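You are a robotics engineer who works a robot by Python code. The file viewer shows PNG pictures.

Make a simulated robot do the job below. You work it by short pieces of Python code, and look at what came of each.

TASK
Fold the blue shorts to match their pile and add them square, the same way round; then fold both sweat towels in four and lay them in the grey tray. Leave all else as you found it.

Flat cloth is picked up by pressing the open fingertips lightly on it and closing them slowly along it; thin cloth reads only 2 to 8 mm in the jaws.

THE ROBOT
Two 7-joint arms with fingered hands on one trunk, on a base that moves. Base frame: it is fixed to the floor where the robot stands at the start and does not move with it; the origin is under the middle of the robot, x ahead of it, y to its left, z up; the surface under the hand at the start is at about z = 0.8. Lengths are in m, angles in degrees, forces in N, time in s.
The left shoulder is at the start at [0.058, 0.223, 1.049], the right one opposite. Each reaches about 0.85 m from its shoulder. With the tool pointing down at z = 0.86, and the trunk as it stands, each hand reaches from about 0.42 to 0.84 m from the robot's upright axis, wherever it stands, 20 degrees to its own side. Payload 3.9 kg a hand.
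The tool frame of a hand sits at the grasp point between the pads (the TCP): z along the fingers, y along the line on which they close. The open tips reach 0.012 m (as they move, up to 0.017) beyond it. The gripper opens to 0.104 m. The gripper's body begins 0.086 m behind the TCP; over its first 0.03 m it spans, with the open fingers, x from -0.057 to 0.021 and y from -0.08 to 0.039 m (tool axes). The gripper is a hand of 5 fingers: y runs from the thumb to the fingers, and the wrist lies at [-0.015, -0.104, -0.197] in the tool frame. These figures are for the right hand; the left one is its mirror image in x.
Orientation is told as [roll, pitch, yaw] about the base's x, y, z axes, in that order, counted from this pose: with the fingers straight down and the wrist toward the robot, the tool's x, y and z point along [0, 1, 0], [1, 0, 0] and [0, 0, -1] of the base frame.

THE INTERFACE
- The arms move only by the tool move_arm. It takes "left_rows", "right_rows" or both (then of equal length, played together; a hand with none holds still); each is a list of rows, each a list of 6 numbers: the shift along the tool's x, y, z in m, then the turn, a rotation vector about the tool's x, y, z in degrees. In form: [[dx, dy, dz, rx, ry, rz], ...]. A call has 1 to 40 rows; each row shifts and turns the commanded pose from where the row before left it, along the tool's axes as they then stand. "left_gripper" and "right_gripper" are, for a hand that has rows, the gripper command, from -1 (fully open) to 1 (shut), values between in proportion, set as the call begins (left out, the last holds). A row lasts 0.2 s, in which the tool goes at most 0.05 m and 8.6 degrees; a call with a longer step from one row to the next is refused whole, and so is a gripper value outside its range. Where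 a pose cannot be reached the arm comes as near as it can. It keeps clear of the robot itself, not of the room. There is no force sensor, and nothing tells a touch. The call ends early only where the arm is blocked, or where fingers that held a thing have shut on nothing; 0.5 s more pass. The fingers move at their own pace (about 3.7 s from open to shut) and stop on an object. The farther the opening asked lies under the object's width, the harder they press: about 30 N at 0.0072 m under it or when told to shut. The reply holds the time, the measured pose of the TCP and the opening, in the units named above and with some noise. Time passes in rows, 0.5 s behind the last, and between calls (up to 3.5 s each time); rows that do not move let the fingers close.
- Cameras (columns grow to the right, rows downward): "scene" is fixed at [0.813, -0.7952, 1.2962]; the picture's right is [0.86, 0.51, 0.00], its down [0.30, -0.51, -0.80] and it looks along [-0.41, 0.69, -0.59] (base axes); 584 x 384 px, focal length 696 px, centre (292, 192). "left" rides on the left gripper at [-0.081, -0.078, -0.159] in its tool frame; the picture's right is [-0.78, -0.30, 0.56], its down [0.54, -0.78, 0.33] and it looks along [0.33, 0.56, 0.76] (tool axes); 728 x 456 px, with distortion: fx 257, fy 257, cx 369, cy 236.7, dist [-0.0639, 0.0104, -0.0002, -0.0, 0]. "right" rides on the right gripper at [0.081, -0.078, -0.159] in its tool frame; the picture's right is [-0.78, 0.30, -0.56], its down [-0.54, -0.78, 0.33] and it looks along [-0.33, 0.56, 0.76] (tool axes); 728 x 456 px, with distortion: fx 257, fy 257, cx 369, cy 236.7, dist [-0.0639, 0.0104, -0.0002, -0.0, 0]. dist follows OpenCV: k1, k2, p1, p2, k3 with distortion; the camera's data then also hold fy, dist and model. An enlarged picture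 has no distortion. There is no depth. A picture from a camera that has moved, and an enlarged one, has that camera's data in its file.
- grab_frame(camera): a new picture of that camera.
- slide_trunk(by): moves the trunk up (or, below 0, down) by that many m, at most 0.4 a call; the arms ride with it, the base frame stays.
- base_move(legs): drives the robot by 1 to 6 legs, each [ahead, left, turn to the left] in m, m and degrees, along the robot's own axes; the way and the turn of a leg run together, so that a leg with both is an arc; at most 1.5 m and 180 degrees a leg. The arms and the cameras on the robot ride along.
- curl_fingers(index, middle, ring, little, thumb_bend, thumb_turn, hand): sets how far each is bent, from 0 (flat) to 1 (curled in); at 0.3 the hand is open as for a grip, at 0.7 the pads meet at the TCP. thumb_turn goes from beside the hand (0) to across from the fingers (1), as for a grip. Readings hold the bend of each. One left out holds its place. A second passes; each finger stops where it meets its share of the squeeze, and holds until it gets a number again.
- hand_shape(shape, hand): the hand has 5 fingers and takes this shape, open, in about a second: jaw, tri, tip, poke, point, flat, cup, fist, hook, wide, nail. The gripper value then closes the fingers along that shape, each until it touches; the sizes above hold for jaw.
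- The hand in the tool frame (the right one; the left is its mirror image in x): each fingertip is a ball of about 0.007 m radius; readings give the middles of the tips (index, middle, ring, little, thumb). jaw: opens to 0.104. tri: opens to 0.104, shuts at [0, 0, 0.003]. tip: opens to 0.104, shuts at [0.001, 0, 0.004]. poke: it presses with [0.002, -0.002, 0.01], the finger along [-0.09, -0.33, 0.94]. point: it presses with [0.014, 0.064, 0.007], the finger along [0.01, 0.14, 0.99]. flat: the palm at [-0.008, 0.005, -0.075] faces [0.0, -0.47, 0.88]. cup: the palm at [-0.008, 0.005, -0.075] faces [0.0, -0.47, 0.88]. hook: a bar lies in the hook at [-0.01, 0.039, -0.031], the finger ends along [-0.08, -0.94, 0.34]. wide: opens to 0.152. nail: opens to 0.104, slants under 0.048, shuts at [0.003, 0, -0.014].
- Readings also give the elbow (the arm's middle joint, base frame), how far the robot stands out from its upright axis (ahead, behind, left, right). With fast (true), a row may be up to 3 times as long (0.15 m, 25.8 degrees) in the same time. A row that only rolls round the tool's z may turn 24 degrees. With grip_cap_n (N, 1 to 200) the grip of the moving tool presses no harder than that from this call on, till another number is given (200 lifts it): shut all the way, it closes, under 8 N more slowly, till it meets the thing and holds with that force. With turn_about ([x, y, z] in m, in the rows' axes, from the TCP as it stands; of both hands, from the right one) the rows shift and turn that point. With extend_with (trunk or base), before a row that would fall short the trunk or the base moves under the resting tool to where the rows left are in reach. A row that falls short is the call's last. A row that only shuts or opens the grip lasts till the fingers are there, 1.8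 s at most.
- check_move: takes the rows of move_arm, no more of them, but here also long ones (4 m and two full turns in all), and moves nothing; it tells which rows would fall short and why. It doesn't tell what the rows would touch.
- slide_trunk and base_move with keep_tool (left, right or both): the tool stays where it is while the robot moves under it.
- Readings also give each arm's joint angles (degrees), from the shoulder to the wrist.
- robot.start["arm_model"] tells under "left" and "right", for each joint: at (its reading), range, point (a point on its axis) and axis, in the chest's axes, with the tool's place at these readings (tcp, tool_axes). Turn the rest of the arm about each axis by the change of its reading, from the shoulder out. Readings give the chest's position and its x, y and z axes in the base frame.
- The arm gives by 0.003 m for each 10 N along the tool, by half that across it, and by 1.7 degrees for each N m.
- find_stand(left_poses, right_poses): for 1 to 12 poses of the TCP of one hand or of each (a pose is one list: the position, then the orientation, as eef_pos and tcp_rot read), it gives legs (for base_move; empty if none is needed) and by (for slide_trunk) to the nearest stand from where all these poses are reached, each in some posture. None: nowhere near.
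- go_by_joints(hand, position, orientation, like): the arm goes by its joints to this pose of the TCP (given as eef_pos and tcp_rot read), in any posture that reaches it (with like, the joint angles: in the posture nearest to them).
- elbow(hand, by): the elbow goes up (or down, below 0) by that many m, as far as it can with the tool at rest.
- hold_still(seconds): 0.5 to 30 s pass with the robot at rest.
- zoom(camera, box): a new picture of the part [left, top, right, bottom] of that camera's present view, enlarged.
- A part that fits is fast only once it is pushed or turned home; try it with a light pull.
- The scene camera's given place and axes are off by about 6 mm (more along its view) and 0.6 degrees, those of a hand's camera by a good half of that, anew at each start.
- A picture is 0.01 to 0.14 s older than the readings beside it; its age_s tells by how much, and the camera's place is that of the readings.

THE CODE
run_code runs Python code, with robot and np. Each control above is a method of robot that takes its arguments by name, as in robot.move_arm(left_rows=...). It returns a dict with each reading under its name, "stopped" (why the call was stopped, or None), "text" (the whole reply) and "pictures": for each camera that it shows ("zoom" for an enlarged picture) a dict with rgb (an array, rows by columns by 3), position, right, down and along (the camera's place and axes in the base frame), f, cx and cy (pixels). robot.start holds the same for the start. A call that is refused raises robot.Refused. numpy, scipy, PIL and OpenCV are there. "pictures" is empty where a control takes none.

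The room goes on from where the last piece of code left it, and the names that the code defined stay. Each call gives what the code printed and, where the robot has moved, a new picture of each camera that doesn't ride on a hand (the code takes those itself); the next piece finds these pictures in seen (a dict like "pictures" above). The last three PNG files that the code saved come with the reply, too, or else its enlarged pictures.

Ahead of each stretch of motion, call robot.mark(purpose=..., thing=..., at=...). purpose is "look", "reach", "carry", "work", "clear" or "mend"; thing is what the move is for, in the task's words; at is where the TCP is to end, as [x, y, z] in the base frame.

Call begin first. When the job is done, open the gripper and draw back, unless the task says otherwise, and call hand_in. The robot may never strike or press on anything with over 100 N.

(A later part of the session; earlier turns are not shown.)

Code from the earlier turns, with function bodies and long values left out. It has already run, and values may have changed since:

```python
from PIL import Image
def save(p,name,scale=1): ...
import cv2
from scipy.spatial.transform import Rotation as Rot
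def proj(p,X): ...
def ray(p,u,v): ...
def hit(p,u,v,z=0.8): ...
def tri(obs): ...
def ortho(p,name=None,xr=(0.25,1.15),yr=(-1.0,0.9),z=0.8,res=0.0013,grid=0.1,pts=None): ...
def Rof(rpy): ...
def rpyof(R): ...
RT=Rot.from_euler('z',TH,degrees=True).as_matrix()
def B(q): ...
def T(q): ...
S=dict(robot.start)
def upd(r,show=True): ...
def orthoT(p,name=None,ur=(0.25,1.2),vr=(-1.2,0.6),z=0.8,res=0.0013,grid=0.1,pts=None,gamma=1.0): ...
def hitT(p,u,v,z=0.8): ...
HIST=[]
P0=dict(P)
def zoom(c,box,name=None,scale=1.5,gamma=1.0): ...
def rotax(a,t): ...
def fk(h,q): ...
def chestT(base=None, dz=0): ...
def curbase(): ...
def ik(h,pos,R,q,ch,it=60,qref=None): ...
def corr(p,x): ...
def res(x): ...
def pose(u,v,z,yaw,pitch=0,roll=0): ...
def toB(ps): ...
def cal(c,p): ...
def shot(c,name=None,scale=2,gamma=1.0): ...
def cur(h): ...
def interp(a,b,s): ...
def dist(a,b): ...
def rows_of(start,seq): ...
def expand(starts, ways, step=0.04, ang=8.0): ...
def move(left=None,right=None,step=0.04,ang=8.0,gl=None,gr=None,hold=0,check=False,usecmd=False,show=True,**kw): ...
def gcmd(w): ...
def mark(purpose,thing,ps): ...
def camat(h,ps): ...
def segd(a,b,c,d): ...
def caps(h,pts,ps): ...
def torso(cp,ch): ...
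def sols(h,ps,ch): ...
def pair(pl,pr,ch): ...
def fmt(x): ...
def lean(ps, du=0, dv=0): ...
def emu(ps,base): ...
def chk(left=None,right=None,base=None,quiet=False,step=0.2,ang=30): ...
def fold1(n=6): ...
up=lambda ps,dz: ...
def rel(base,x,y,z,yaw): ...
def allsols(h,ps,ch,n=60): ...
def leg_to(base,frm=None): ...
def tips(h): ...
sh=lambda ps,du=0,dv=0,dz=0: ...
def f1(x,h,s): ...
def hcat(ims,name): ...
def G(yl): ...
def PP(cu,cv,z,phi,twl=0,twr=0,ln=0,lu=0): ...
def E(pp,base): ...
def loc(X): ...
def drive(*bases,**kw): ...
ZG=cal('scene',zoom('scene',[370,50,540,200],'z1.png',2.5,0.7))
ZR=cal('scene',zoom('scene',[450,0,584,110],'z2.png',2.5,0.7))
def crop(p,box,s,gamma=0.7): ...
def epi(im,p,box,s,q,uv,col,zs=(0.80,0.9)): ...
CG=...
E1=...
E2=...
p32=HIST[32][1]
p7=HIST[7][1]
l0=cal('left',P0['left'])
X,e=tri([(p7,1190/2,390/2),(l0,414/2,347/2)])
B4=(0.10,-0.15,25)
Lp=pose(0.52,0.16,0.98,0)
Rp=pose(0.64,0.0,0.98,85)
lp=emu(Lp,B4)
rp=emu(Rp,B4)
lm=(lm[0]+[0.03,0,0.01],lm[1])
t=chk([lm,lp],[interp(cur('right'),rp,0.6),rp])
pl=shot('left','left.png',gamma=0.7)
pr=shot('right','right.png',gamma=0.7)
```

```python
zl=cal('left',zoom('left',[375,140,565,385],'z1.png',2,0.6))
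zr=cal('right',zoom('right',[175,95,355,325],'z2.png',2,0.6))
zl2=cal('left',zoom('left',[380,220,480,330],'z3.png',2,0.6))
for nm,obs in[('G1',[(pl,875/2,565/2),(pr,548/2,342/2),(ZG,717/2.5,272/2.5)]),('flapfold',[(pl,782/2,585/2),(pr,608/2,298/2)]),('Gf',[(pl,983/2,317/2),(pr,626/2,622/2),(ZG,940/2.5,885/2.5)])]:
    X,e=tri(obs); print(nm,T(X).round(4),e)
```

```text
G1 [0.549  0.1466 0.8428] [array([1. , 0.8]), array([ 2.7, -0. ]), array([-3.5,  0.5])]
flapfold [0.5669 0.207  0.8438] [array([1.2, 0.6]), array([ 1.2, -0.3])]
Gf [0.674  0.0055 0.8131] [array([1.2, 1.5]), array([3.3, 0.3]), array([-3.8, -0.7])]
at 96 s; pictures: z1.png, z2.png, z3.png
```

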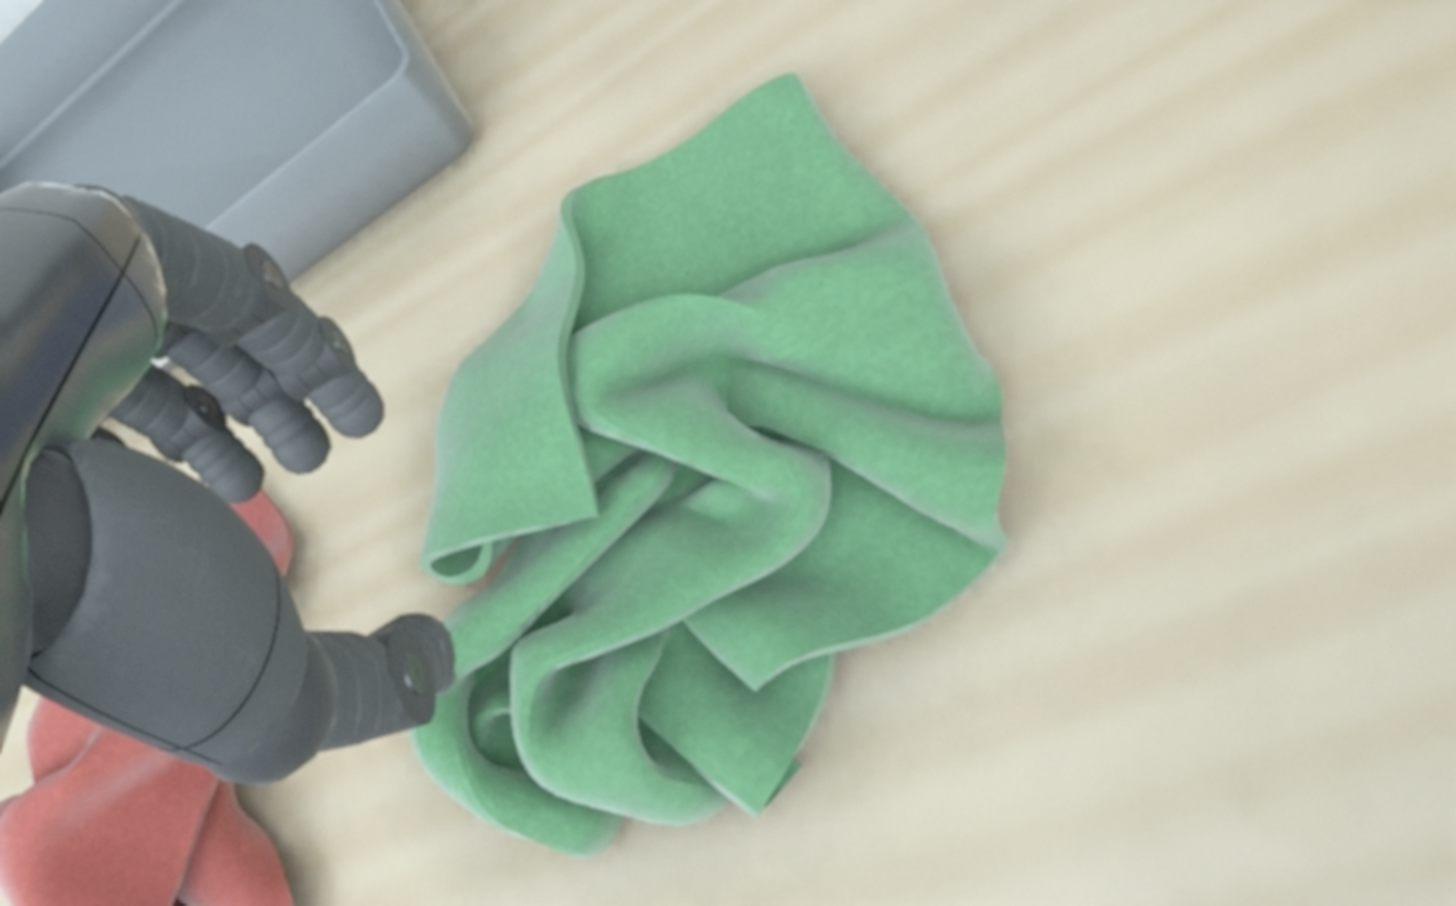

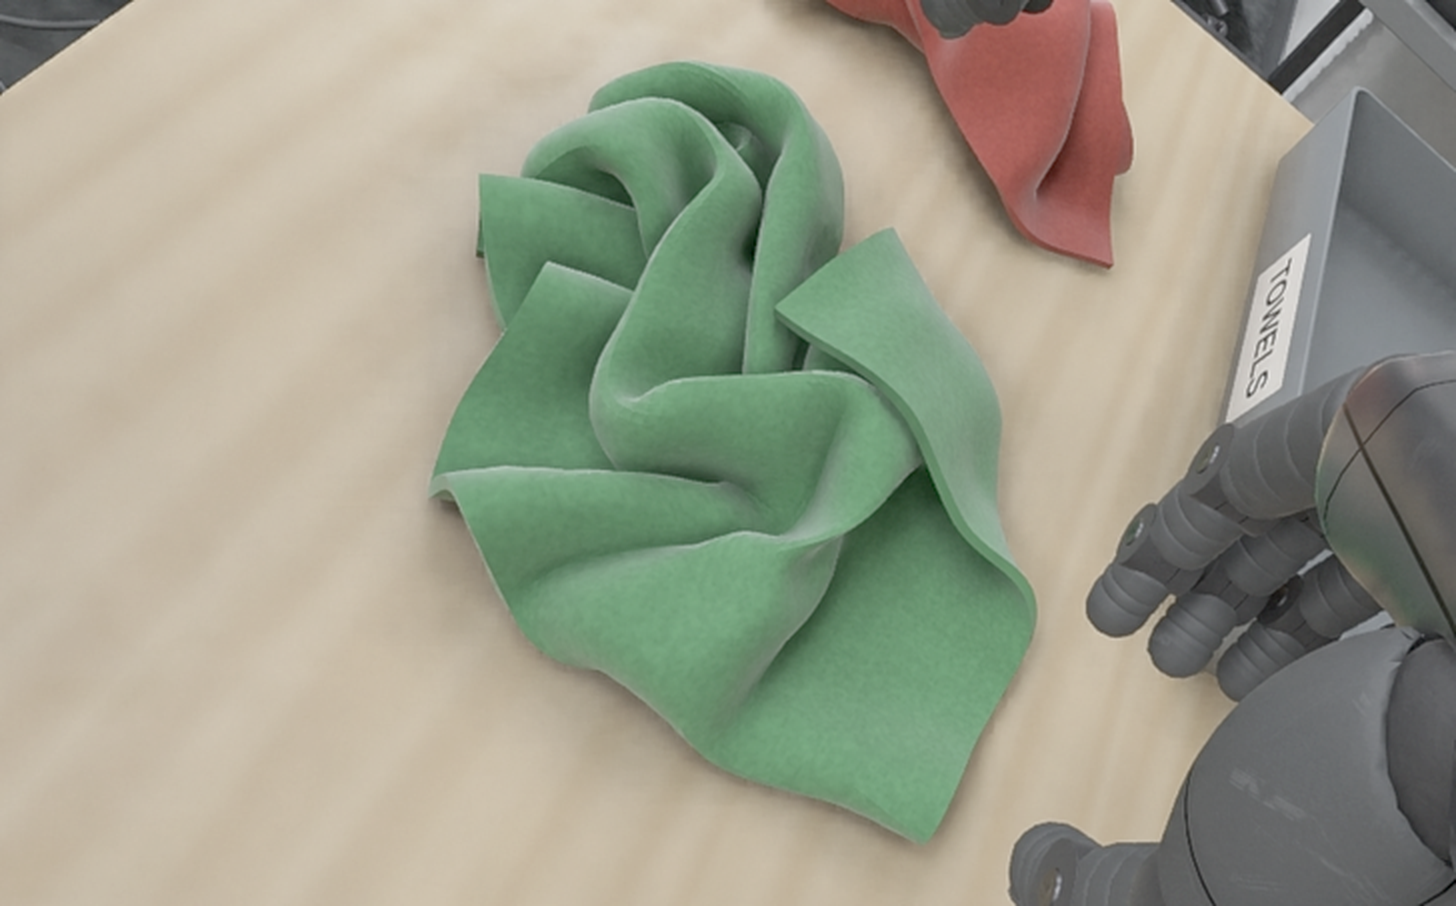

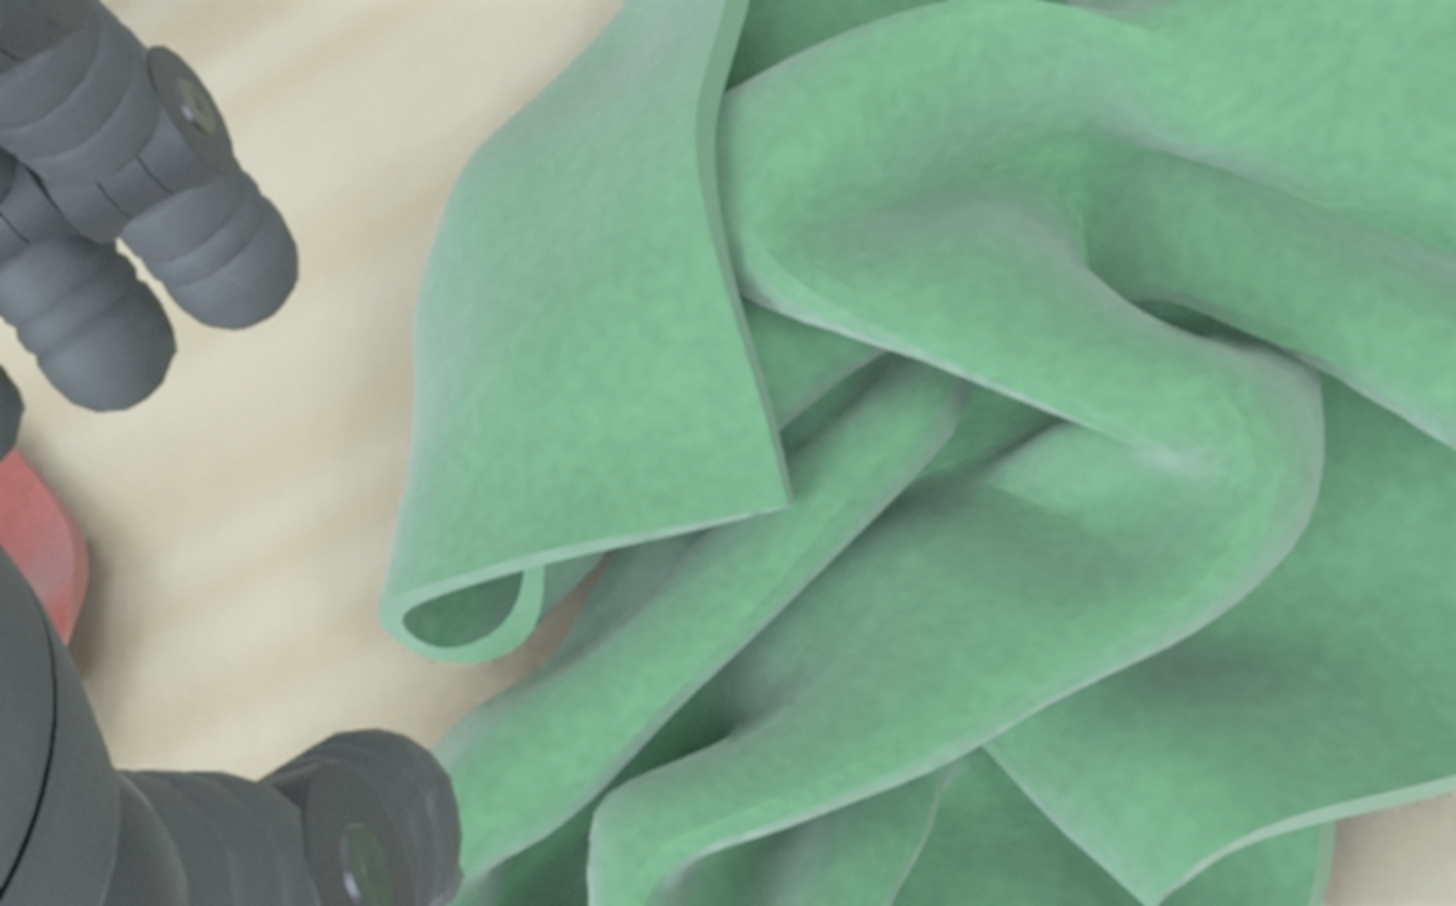

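```python
import scipy.ndimage as ndi
def warpT(p,us,vs,z):
    Vv,Uu=np.meshgrid(vs,us); X=np.stack([Uu,Vv,np.full_like(Uu,z)],-1)@RT.T
    uv=np.nan_to_num(proj(p,X),nan=-100).astype(np.float32)
    return cv2.remap(p['rgb'],uv[...,0],uv[...,1],cv2.INTER_LINEAR)
def sweep(ps,ur,vr,zs,res=0.0005,win=9):
    us=np.arange(ur[1],ur[0],-res); vs=np.arange(vr[1],vr[0],-res); sc=[]
    for z in zs:
        g=[]
        for p in ps:
            a=np.log(warpT(p,us,vs,z).astype(np.float32).mean(-1)+10); a=ndi.gaussian_filter(a,1.5)-ndi.gaussian_filter(a,10); g.append(a)
        s=0
        for i in range(len(g)):
            for j in range(i):
                f=lambda x:ndi.gaussian_filter(x,win)
                s=s+f(g[i]*g[j])/np.sqrt(f(g[i]**2)*f(g[j]**2)+1e-9)
        sc.append(s)
    sc=np.array(sc); return us,vs,np.array(zs)[sc.argmax(0)],sc.max(0)
us,vs,Hm,Sc=sweep([zl,zr],(0.44,0.70),(-0.02,0.28),np.arange(0.798,0.875,0.002))
col=cv2.applyColorMap(np.clip((Hm-0.8)/0.07*255,0,255).astype(np.uint8),cv2.COLORMAP_JET)[...,::-1]
a=orthoT(zl,None,ur=(0.44,0.70),vr=(-0.02,0.28),z=0.84,res=0.0005,grid=0.02,gamma=0.8)
b=orthoT(zr,None,ur=(0.44,0.70),vr=(-0.02,0.28),z=0.84,res=0.0005,grid=0.02,gamma=0.8)
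hcat([a,b],'o.png'); hcat([a,Image.fromarray(np.ascontiguousarray(col))],'h.png')
for u in(0.52,0.53,0.54,0.55,0.56,0.57,0.58,0.59): print(u,[round(float(Hm[np.abs(us-u).argmin(),np.abs(vs-v).argmin()]),3) for v in(0.21,0.2,0.19,0.18,0.17,0.16,0.15,0.14,0.13)])
```

```text
0.52 [0.854, 0.858, 0.862, 0.866, 0.856, 0.858, 0.864, 0.866, 0.852]
0.53 [0.798, 0.854, 0.86, 0.866, 0.864, 0.864, 0.864, 0.866, 0.858]
0.54 [0.85, 0.87, 0.854, 0.858, 0.86, 0.858, 0.86, 0.864, 0.862]
0.55 [0.874, 0.84, 0.846, 0.854, 0.854, 0.854, 0.854, 0.798, 0.848]
0.56 [0.834, 0.836, 0.798, 0.858, 0.854, 0.854, 0.84, 0.842, 0.85]
0.57 [0.864, 0.868, 0.818, 0.822, 0.854, 0.854, 0.846, 0.848, 0.85]
0.58 [0.862, 0.862, 0.864, 0.872, 0.852, 0.84, 0.848, 0.848, 0.848]
0.59 [0.856, 0.858, 0.862, 0.832, 0.846, 0.858, 0.848, 0.848, 0.842]
at 96 s; pictures: o.png, h.png
```

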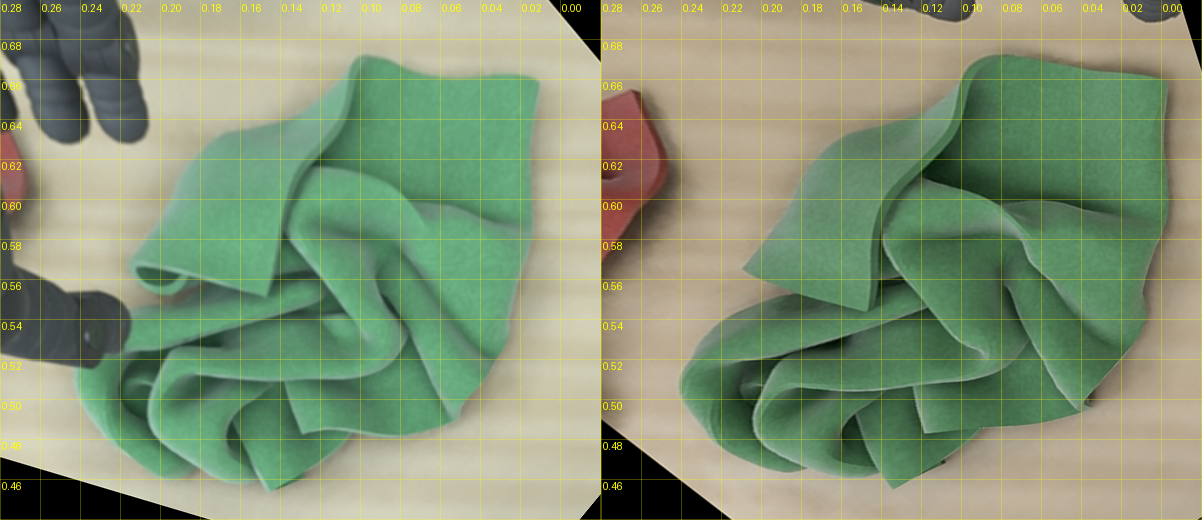

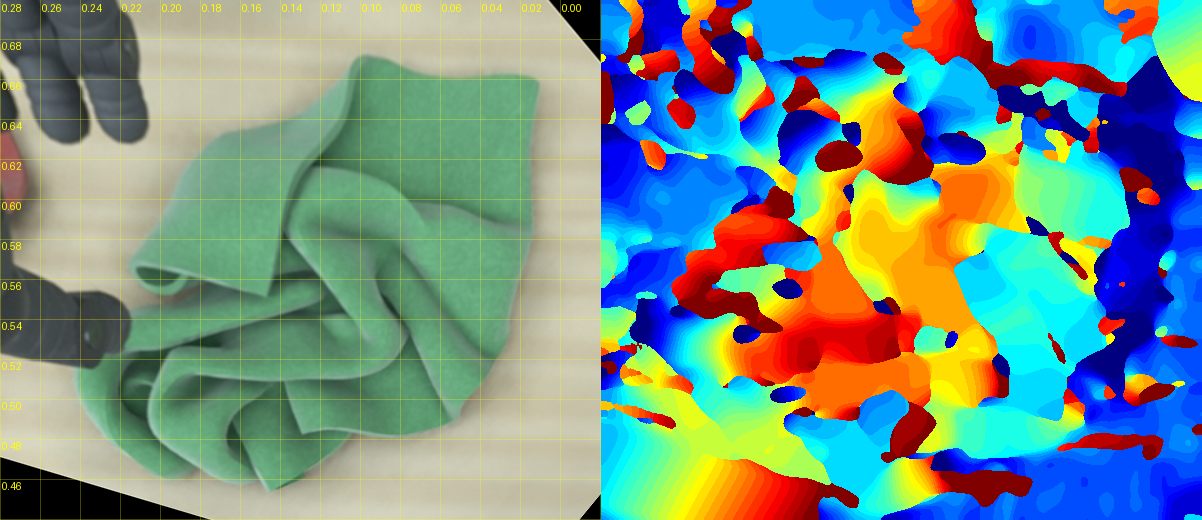

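```python
def tilt(ps,a):
    # a>0: body leans back toward the thumb side, so the thumb goes lower
    return ps[0],ps[1]@Rot.from_euler('x',-a,degrees=True).as_matrix()
Lg=tilt(pose(.567,.170,.840,-17),28); Rg=tilt(pose(.658,.016,.812,88),3)
print(Lg[1][:,2],Lg[1][:,1])
t=chk([up(Lg,.04),Lg],[up(Rg,.04),Rg]); print(t)
if t.startswith('every'):
    mark('reach','green towel',Lg)
    move([up(Lg,.075),up(Lg,.04)],[up(Rg,.08),up(Rg,.035)],gl=gcmd(.034),gr=gcmd(.032))
    pl=shot('left'); pr=shot('right')
    zl=cal('left',zoom('left',[330,215,470,365],'z1.png',2,0.6))
    zr=cal('right',zoom('right',[200,150,420,370],'z2.png',2,0.6))
    zs=cal('scene',zoom('scene',[380,30,540,200],'z3.png',2.2,0.7))
    print(tips('left').round(4)); print(tips('right').round(4))
```

```text
[ 0.44895789 -0.1372602  -0.88294759] [ 0.84436698 -0.25814889  0.46947156]
every row is in reach
t 98.0 stopped None base [0.0802, -0.1565, 16.9] trunk [-0.174, 0.218]
  left T [0.5666 0.1707 0.8801] [  0.1 -28.1 -16.9] w 0.0333 q [75.8, 53.4, -68.5, 115.5, 51.2, -36.6, 29.3] elb [0.13 0.39 0.97]
  right T [0.6577 0.0169 0.8479] [-0. -3. 88.] w 0.0315 q [86.6, 36.9, -71.9, 88.7, 89.6, -60.9, -16.2] elb [ 0.56 -0.38  0.99]
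   err left [-0.4  0.7  0.1] mm 0.2 deg
   err right [-0.3  0.9  0.9] mm 0.0 deg
[[0.5864 0.1574 0.8879]
 [0.5926 0.1747 0.8881]
 [0.5966 0.1913 0.8922]
 [0.5962 0.2065 0.9036]
 [0.5463 0.1766 0.8662]]
[[ 0.6532  0.0405  0.8448]
 [ 0.6698  0.0393  0.8454]
 [ 0.6857  0.0399  0.8488]
 [ 0.7016  0.0411  0.8615]
 [ 0.6573 -0.0069  0.8435]]
at 98 s; pictures: scene, z1.png, z2.png, z3.png
```

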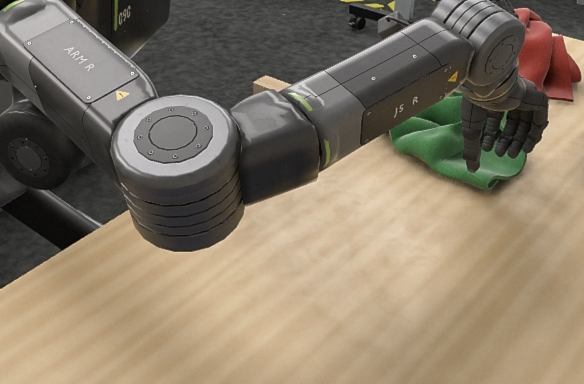

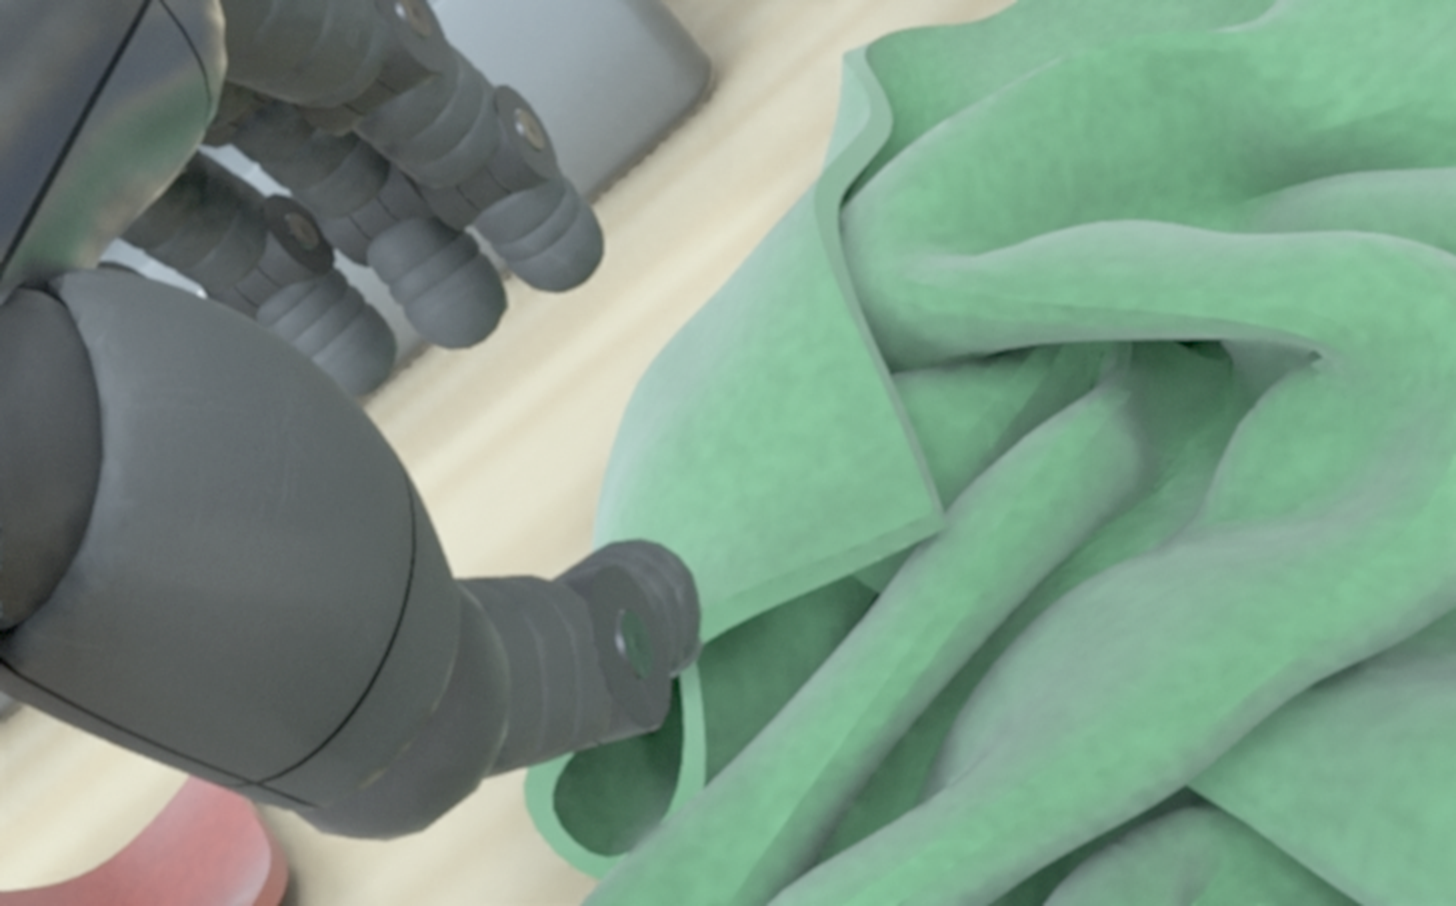

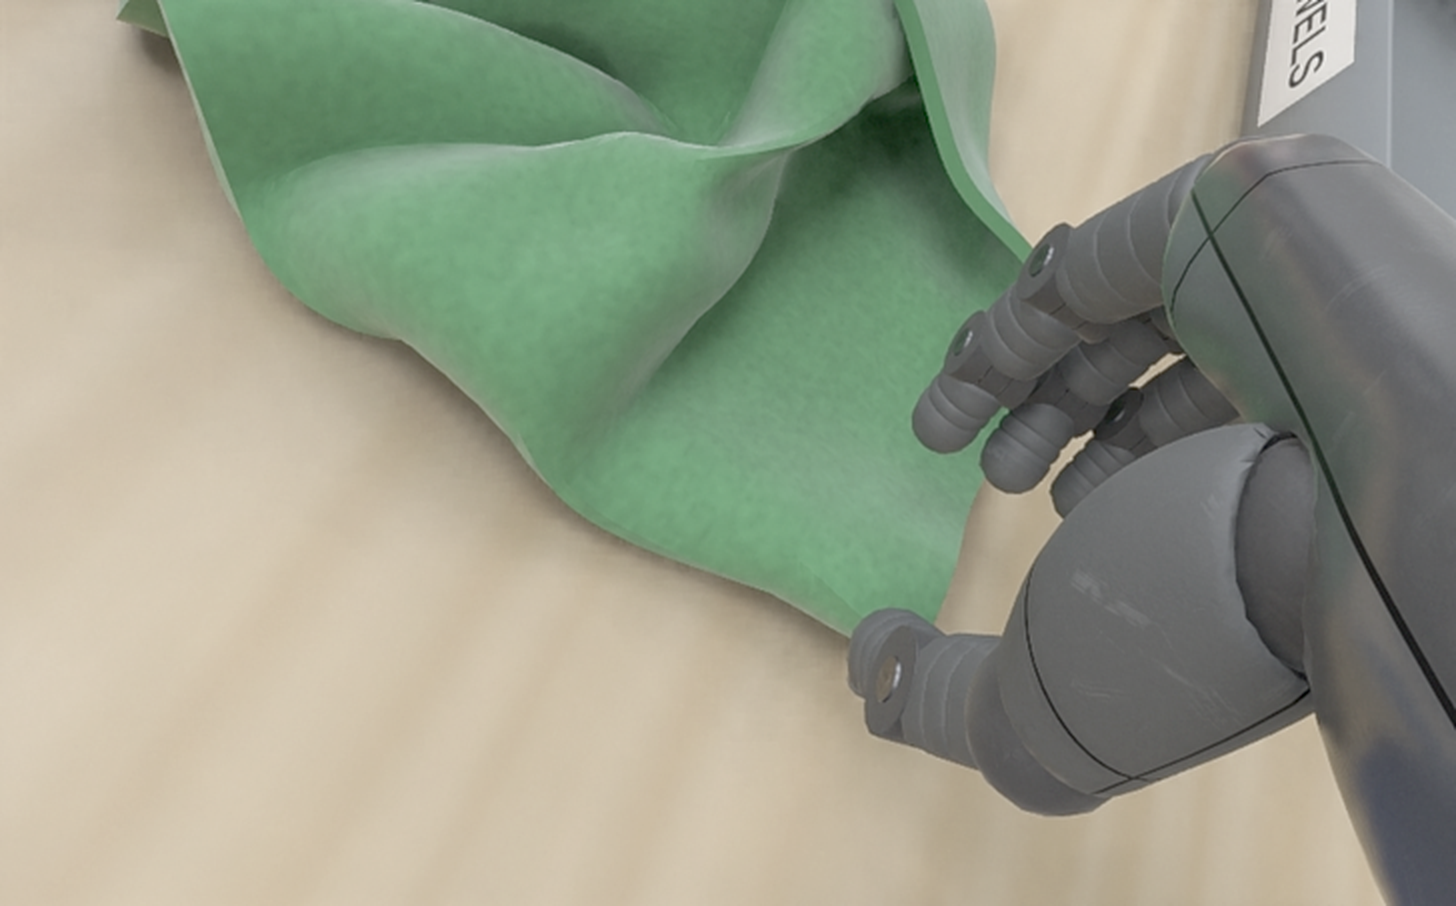

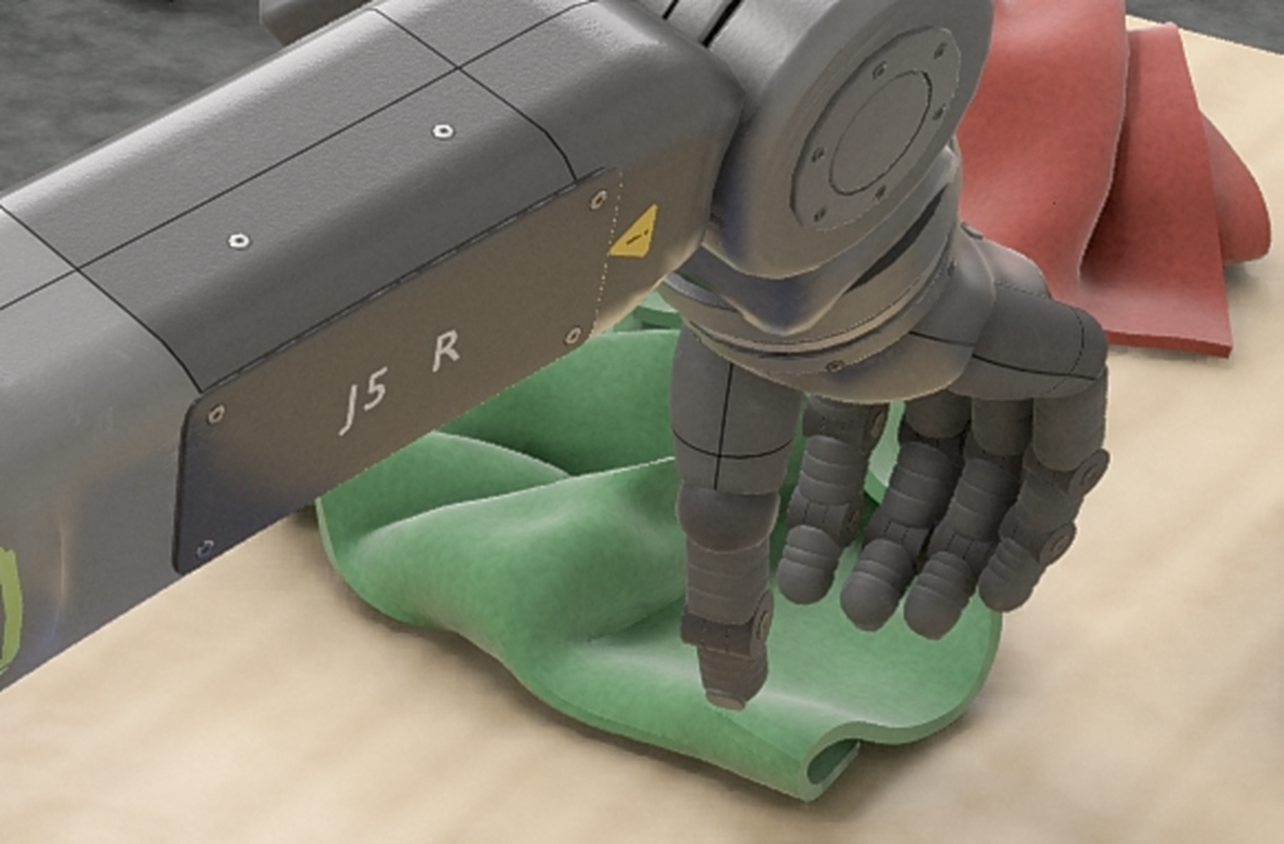

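```python
for nm,obs in[('G1',[(zl2,790/2,502/2),(zl,942/2,522/2)]),('roll out',[(zl2,385/2,612/2),(zl,530/2,790/2)]),('roll low',[(zl2,470/2,655/2),(zl,615/2,862/2)]),('roll in',[(zl2,533/2,590/2),(zl,697/2,750/2)])]:
    X,e=tri(obs); print(nm,T(X).round(4),e)
print('edge pts',[hitT(zl,u/2,v/2,0.843).round(4) for u,v in[(942,520),(820,572),(705,628)]])
print('ridge crest',[hitT(zl,u/2,v/2,0.842).round(4) for u,v in[(960,560),(850,690),(750,790)]])
print('thumb proj',proj(zl,B(tips('left')[4]))*2)
print('loop edge',[hitT(zr,u/2,v/2,0.81).round(4) for u,v in[(770,592),(850,637),(940,620),(965,520)]])
print('thumb proj',proj(zr,B(tips('right')[4]))*2)
```

```text
G1 [0.5514 0.1458 0.8407] [array([ 1.6, -0.3]), array([-1.9,  0.6])]
roll out [0.5713 0.2174 0.8324] [array([ 1.2, -0.7]), array([-1.5,  0.7])]
roll low [0.5622 0.2124 0.8204] [array([-2.5,  1.3]), array([ 2.9, -1.7])]
roll in [0.5653 0.1946 0.8238] [array([ 1.4, -0.6]), array([-1.7,  0.8])]
edge pts [array([0.5491, 0.145 , 0.843 ]), array([0.5558, 0.1617, 0.843 ]), array([0.5617, 0.179 , 0.843 ])]
ridge crest [array([0.5432, 0.1464, 0.842 ]), array([0.5387, 0.1664, 0.842 ]), array([0.5368, 0.1832, 0.842 ])]
thumb proj [646.86697978 597.21915107]
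loop edge [array([0.6376, 0.0046, 0.81  ]), array([0.6574, 0.0036, 0.81  ]), array([0.6767, 0.0159, 0.81  ]), array([0.676 , 0.0408, 0.81  ])]
thumb proj [922.87864658 661.25891947]
at 98 s; pictures: none, as the robot has not moved
```

```python
Lg=tilt(pose(.571,.163,.839,-17),28); Rg=tilt(pose(.660,.0155,.8135,88),7)
move([up(Lg,.026),Lg],[up(Rg,.02),Rg],step=[0.015,0.007])
zl=cal('left',zoom('left',[330,215,470,365],'z1.png',2,0.6))
zr=cal('right',zoom('right',[270,200,420,370],'z2.png',1.5,0.6))
print(tips('left').round(4)); print(tips('right').round(4))
```

```text
t 99.7 stopped None base [0.0801, -0.1565, 16.9] trunk [-0.174, 0.218]
  left T [0.5702 0.1627 0.8394] [  0.1 -28.  -16.9] w 0.0333 q [70.0, 51.3, -68.8, 113.7, 44.1, -33.9, 31.1] elb [0.13 0.38 0.95]
  right T [0.6597 0.0151 0.8151] [ 0. -7. 88.] w 0.032 q [80.9, 38.6, -70.9, 89.0, 89.1, -54.7, -20.1] elb [ 0.56 -0.39  0.97]
   err left [-0.8 -0.3  0.4] mm 0.2 deg
   err right [-0.3 -0.4  1.6] mm 0.0 deg
[[0.5901 0.1494 0.8472]
 [0.5963 0.1667 0.8474]
 [0.6003 0.1833 0.8514]
 [0.5998 0.1985 0.8629]
 [0.5498 0.1687 0.8255]]
[[ 0.6552  0.039   0.8137]
 [ 0.6718  0.0377  0.8142]
 [ 0.6877  0.038   0.8176]
 [ 0.7037  0.0383  0.8304]
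 [ 0.6594 -0.0083  0.8091]]
at 100 s; pictures: scene, z1.png, z2.png
```

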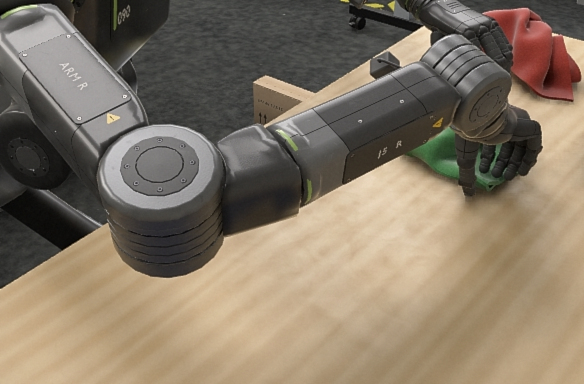

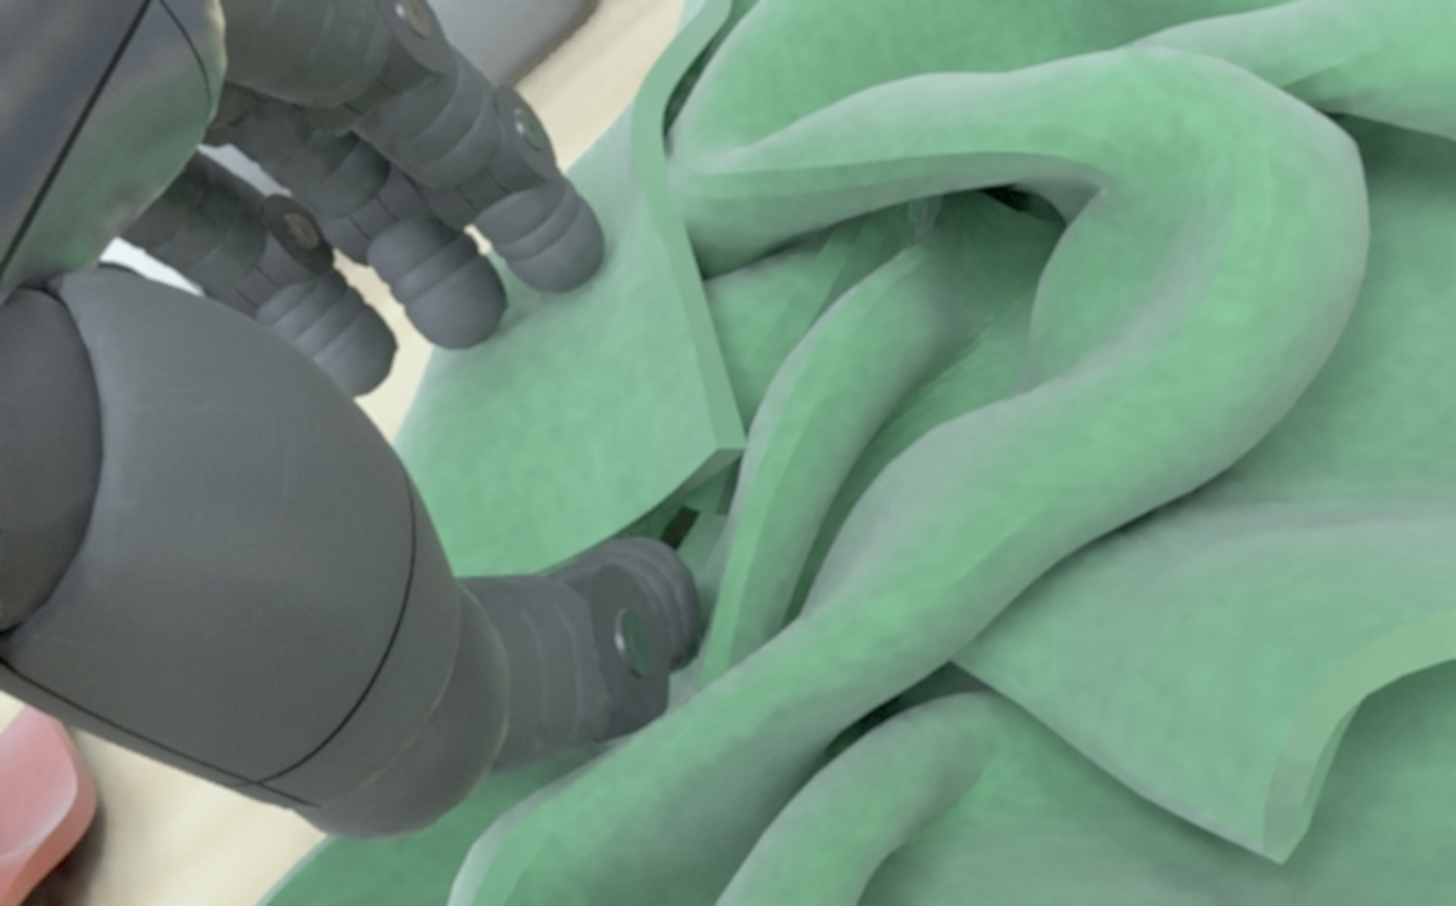

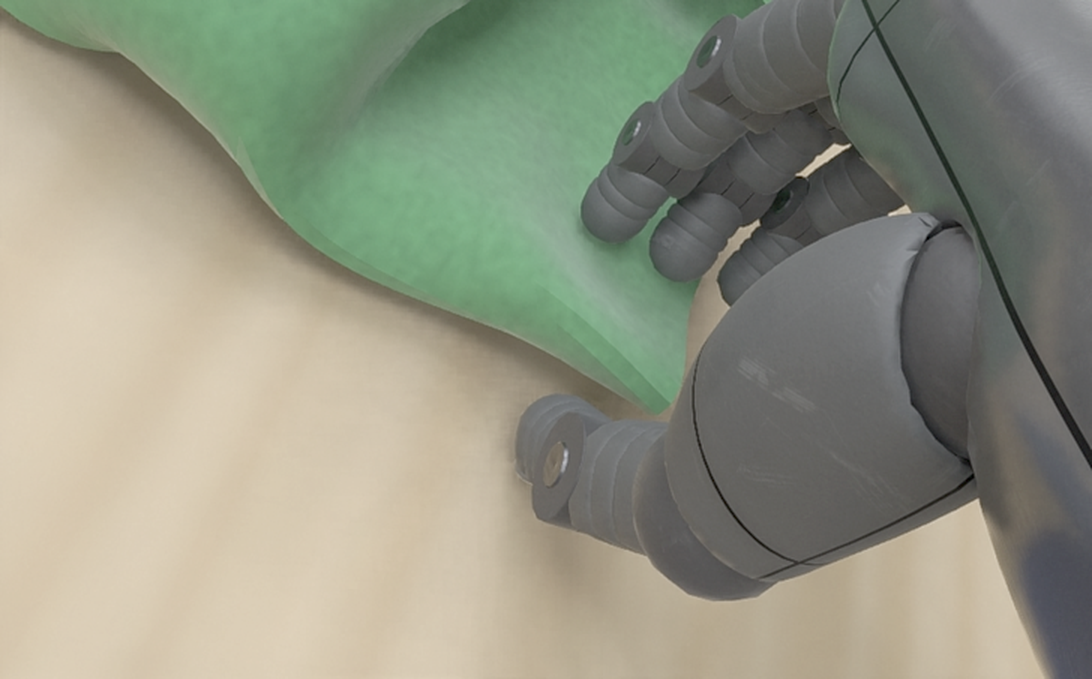

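```python
Lc=tilt(pose(.575,.162,.838,-17),36); Rc=tilt(pose(.660,.028,.8135,88),9)
mark('work','green towel',Rc)
move([Lc],[Rc],step=0.0021,gl=1,gr=1,usecmd=True,hold=2)
print(tips('left').round(4)); print(tips('right').round(4))
zl=cal('left',zoom('left',[330,215,470,365],'z1.png',1.5,0.6))
move([sh(Lc,.002,0,.015),sh(Lc,0,.02,.07)],[up(Rc,.02),sh(Rc,0,-.005,.09)],step=[0.007,0.018],usecmd=True)
print(S['left_fingertips'],S['right_fingertips'])
pl=shot('left','left.png',gamma=0.7); pr=shot('right','right.png',gamma=0.7)
```

```text
t 101.8 stopped None base [0.0801, -0.1565, 16.9] trunk [-0.174, 0.218]
  left T [0.574  0.1619 0.8379] [  0.1 -35.9 -17.4] w 0.0 q [62.0, 51.7, -64.1, 113.7, 34.9, -25.3, 34.1] elb [0.12 0.38 0.92]
  right T [0.6605 0.028  0.8159] [-0.2 -9.2 87.9] w 0.0 q [80.1, 37.6, -70.2, 88.4, 88.6, -52.6, -20.3] elb [ 0.56 -0.39  0.96]
   err left [-1.  -0.1 -0.1] mm 0.4 deg
   err right [ 0.5 -0.   2.4] mm 0.3 deg
[[0.5794 0.154  0.8367]
 [0.5859 0.1699 0.8378]
 [0.5827 0.1888 0.8372]
 [0.5818 0.2039 0.8489]
 [0.5689 0.1633 0.829 ]]
[[0.6543 0.0328 0.8125]
 [0.675  0.0316 0.8123]
 [0.6865 0.0252 0.8158]
 [0.7022 0.0266 0.8282]
 [0.6598 0.0175 0.8113]]
t 103.7 stopped None base [0.0801, -0.1565, 16.9] trunk [-0.174, 0.218]
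  left T [0.5742 0.1819 0.9084] [  0.1 -35.8 -17.5] w 0.0 q [75.7, 56.1, -67.9, 115.0, 49.7, -27.8, 30.2] elb [0.12 0.39 0.98]
  right T [0.6595 0.0229 0.9026] [ 0. -9. 88.] w 0.0 q [88.6, 38.1, -67.2, 89.8, 92.8, -61.0, -16.2] elb [ 0.56 -0.39  1.  ]
   err left [-0.8 -0.1  0.4] mm 0.5 deg
   err right [-0.5 -0.1 -0.9] mm 0.0 deg
[[-0.0059, 0.0054, 0.0054], [0.0082, 0.0049, 0.0055], [0.0283, -0.0002, 0.0008], [0.0425, 0.0023, -0.0118], [-0.001, -0.0106, 0.0042]] [[0.0065, 0.0038, 0.0053], [-0.0125, 0.0023, 0.0022], [-0.0261, -0.0018, -0.0001], [-0.0418, 0.0021, -0.012], [0.0003, -0.0089, 0.003]]
at 104 s; pictures: scene, z1.png, left.png, right.png
```

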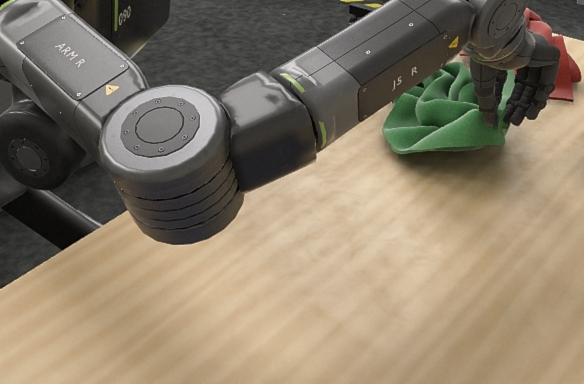

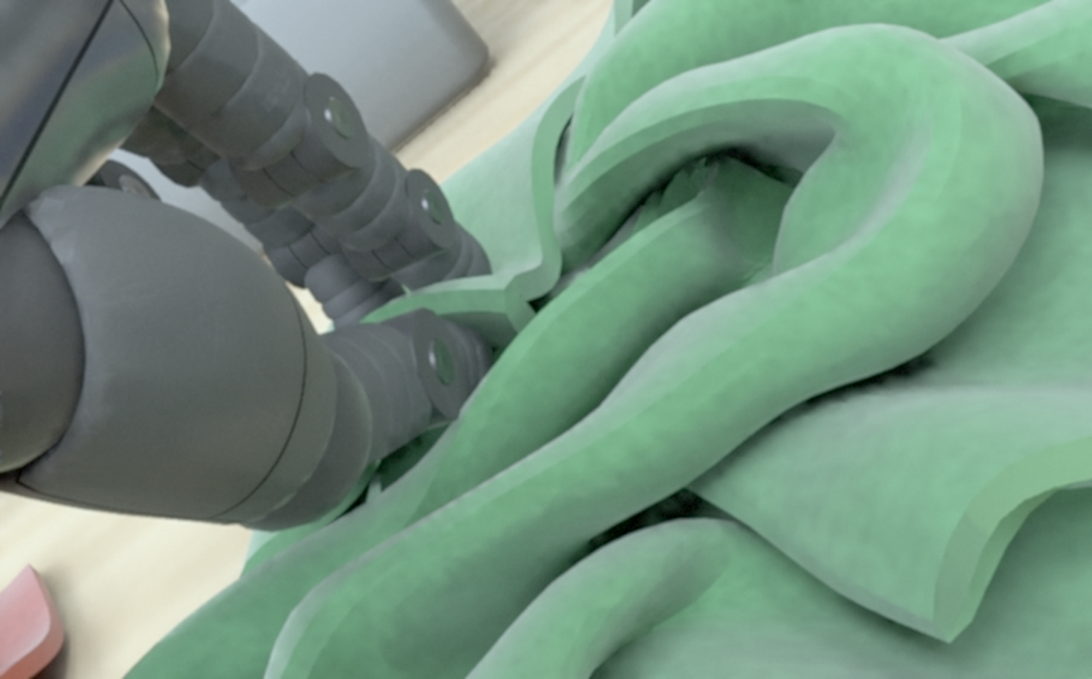

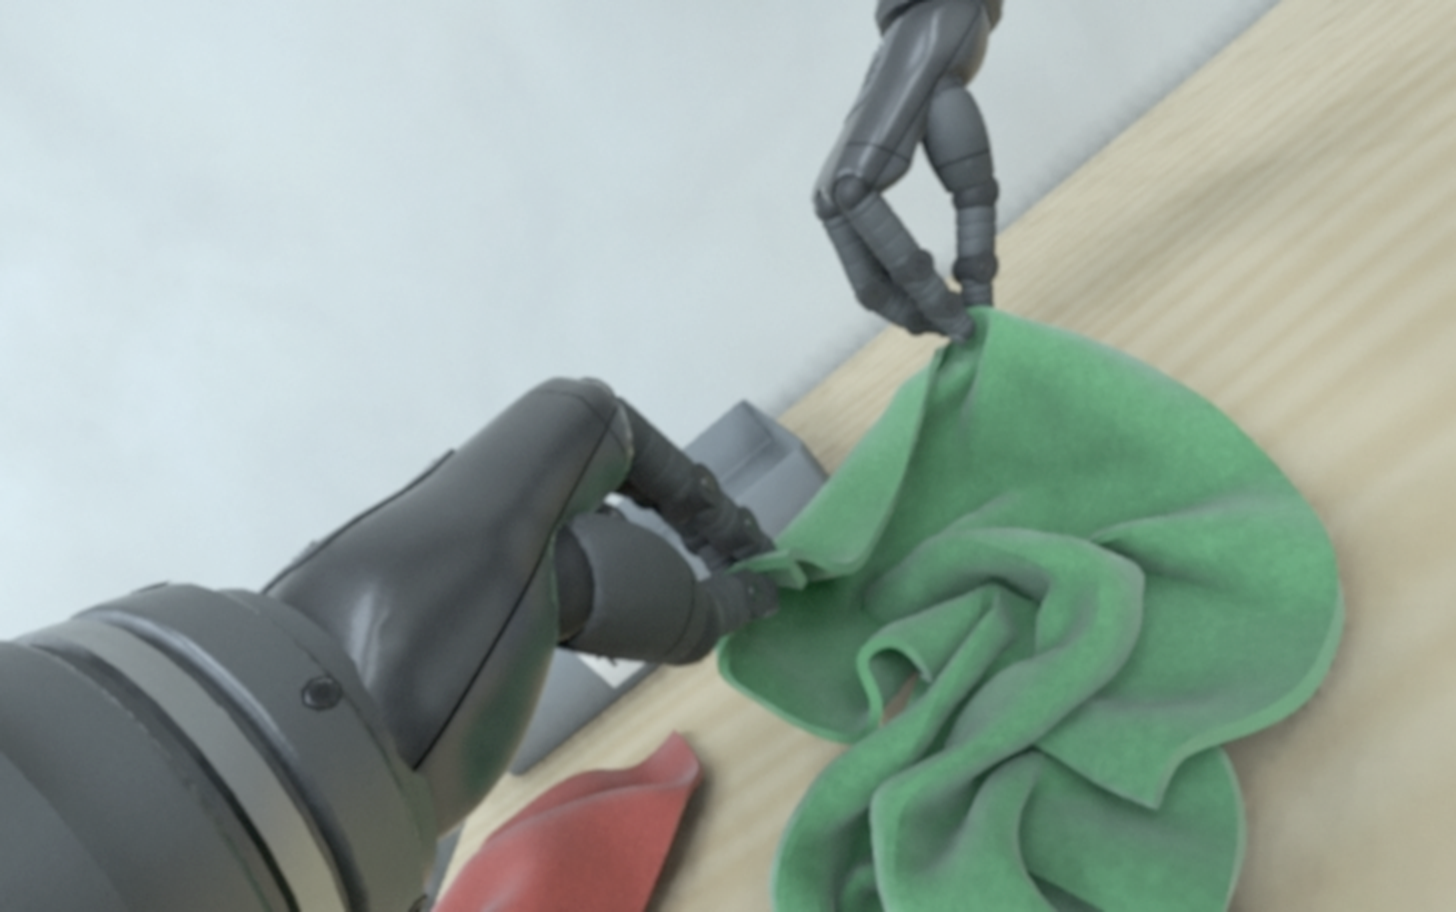

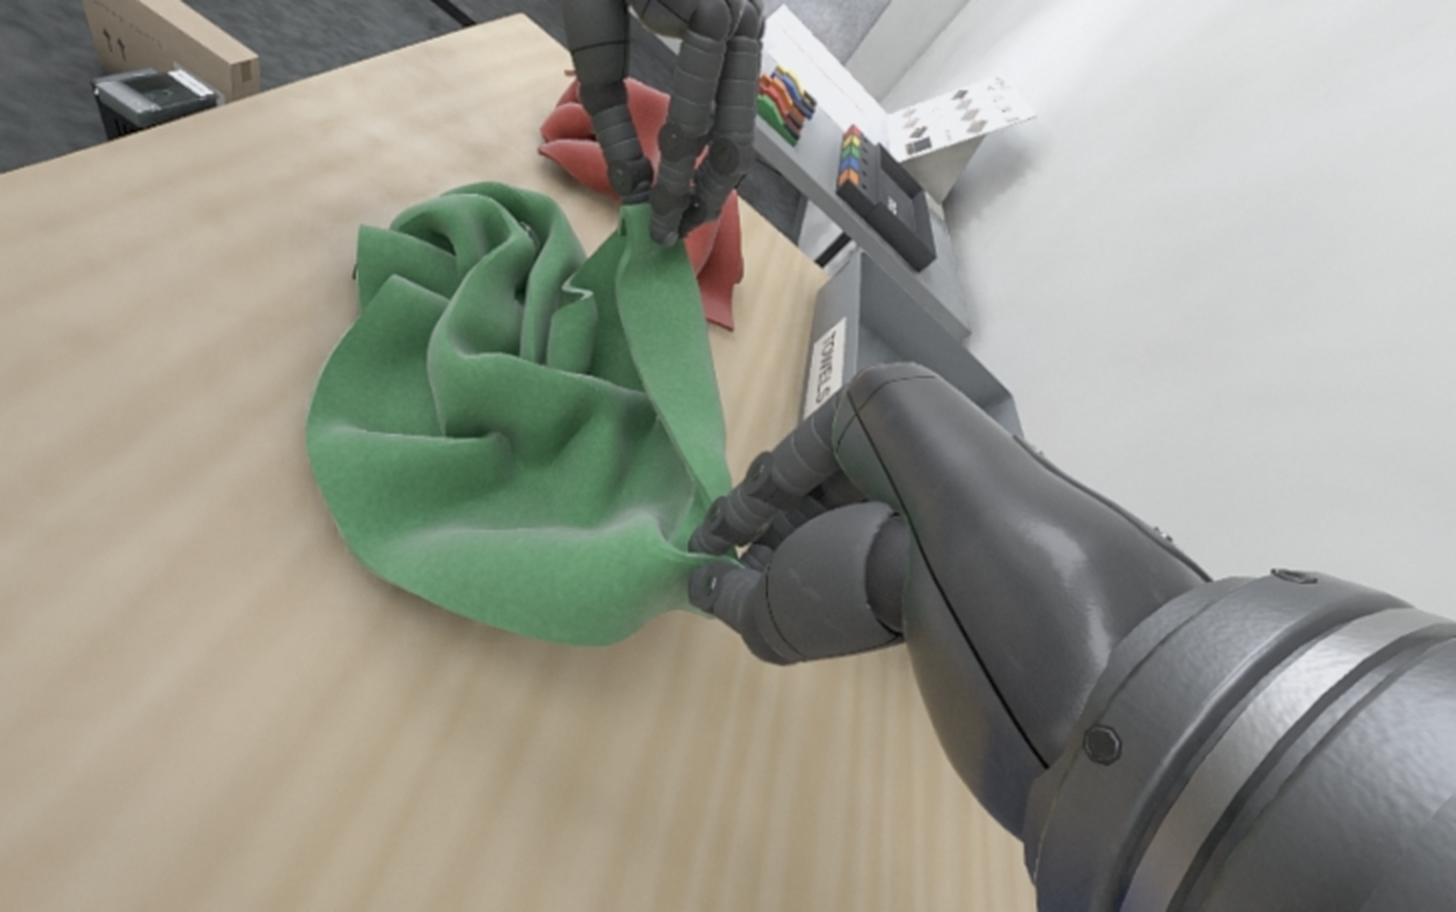

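```python
def Rz_(a): return Rot.from_euler('z',a,degrees=True).as_matrix()
def Ry_(a): return Rot.from_euler('y',a,degrees=True).as_matrix()
def DP(C,phi,s,z,sep,tl=45,lr=35,yl=-45,yr=70,off=0):
    Rz=Rz_(phi); c=np.array([C[0],C[1],z])+Rz@[s,off,0]
    l=tilt(pose(0,0,0,yl),tl)[1]; r=Ry_(-lr)@tilt(pose(0,0,0,yr),9)[1]
    return (c+Rz@[0,sep/2,0],Rz@l),(c-Rz@[0,sep/2,0],Rz@r)
def chk2(seq,base=None): return chk([s[0] for s in seq],[s[1] for s in seq],base)
def move2(seq,**kw): return move([s[0] for s in seq],[s[1] for s in seq],**kw)
for C,phi in[((0.575,0.06),65),((0.585,0.05),55),((0.60,0.03),50)]:
    seq=[DP((0.6,0.11),30,0,1.05,.2,40,15,-45,62),DP((0.58,0.10),38,0,1.22,.21),DP(C,phi,-.05,1.33,.21,55,45),DP(C,phi,-.17,1.32,.21,55,45),DP(C,phi,.13,1.14,.21),DP(C,phi,.12,1.05,.21),DP(C,phi,-.02,.95,.21),DP(C,phi,-.11,.835,.21,40,30)]
    print(C,phi,chk2(seq))
```

```text
(0.575, 0.06) 65 left hand would fall short: row 4, 5, 7, 8 (row 4: the arm would meet the robot's body; short by 0.099 m and 0.0 degrees; another posture of the arm reaches the last pose; with extend_with the robot looks for a place from which the rows are in reach)
right hand would fall short: row 5, 6 (row 5: the arm is stretched; short by 0.041 m and 1.0 degrees; another posture of the arm reaches the last pose; with extend_with the robot looks for a place from which the rows are in reach)
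(0.585, 0.05) 55 left hand would fall short: row 4, 5, 7, 8 (row 4: the arm would meet the robot's body; short by 0.052 m and 0.0 degrees; the last pose is in reach with the trunk moved by 0.05 m; with extend_with the robot looks for a place from which the rows are in reach)
(0.6, 0.03) 50 left hand would fall short: row 4, 5, 8 (row 4: the arm would meet the robot's body; short by 0.035 m and 0.0 degrees; another posture of the arm reaches the last pose; with extend_with the robot looks for a place from which the rows are in reach)
at 104 s; pictures: scene
```

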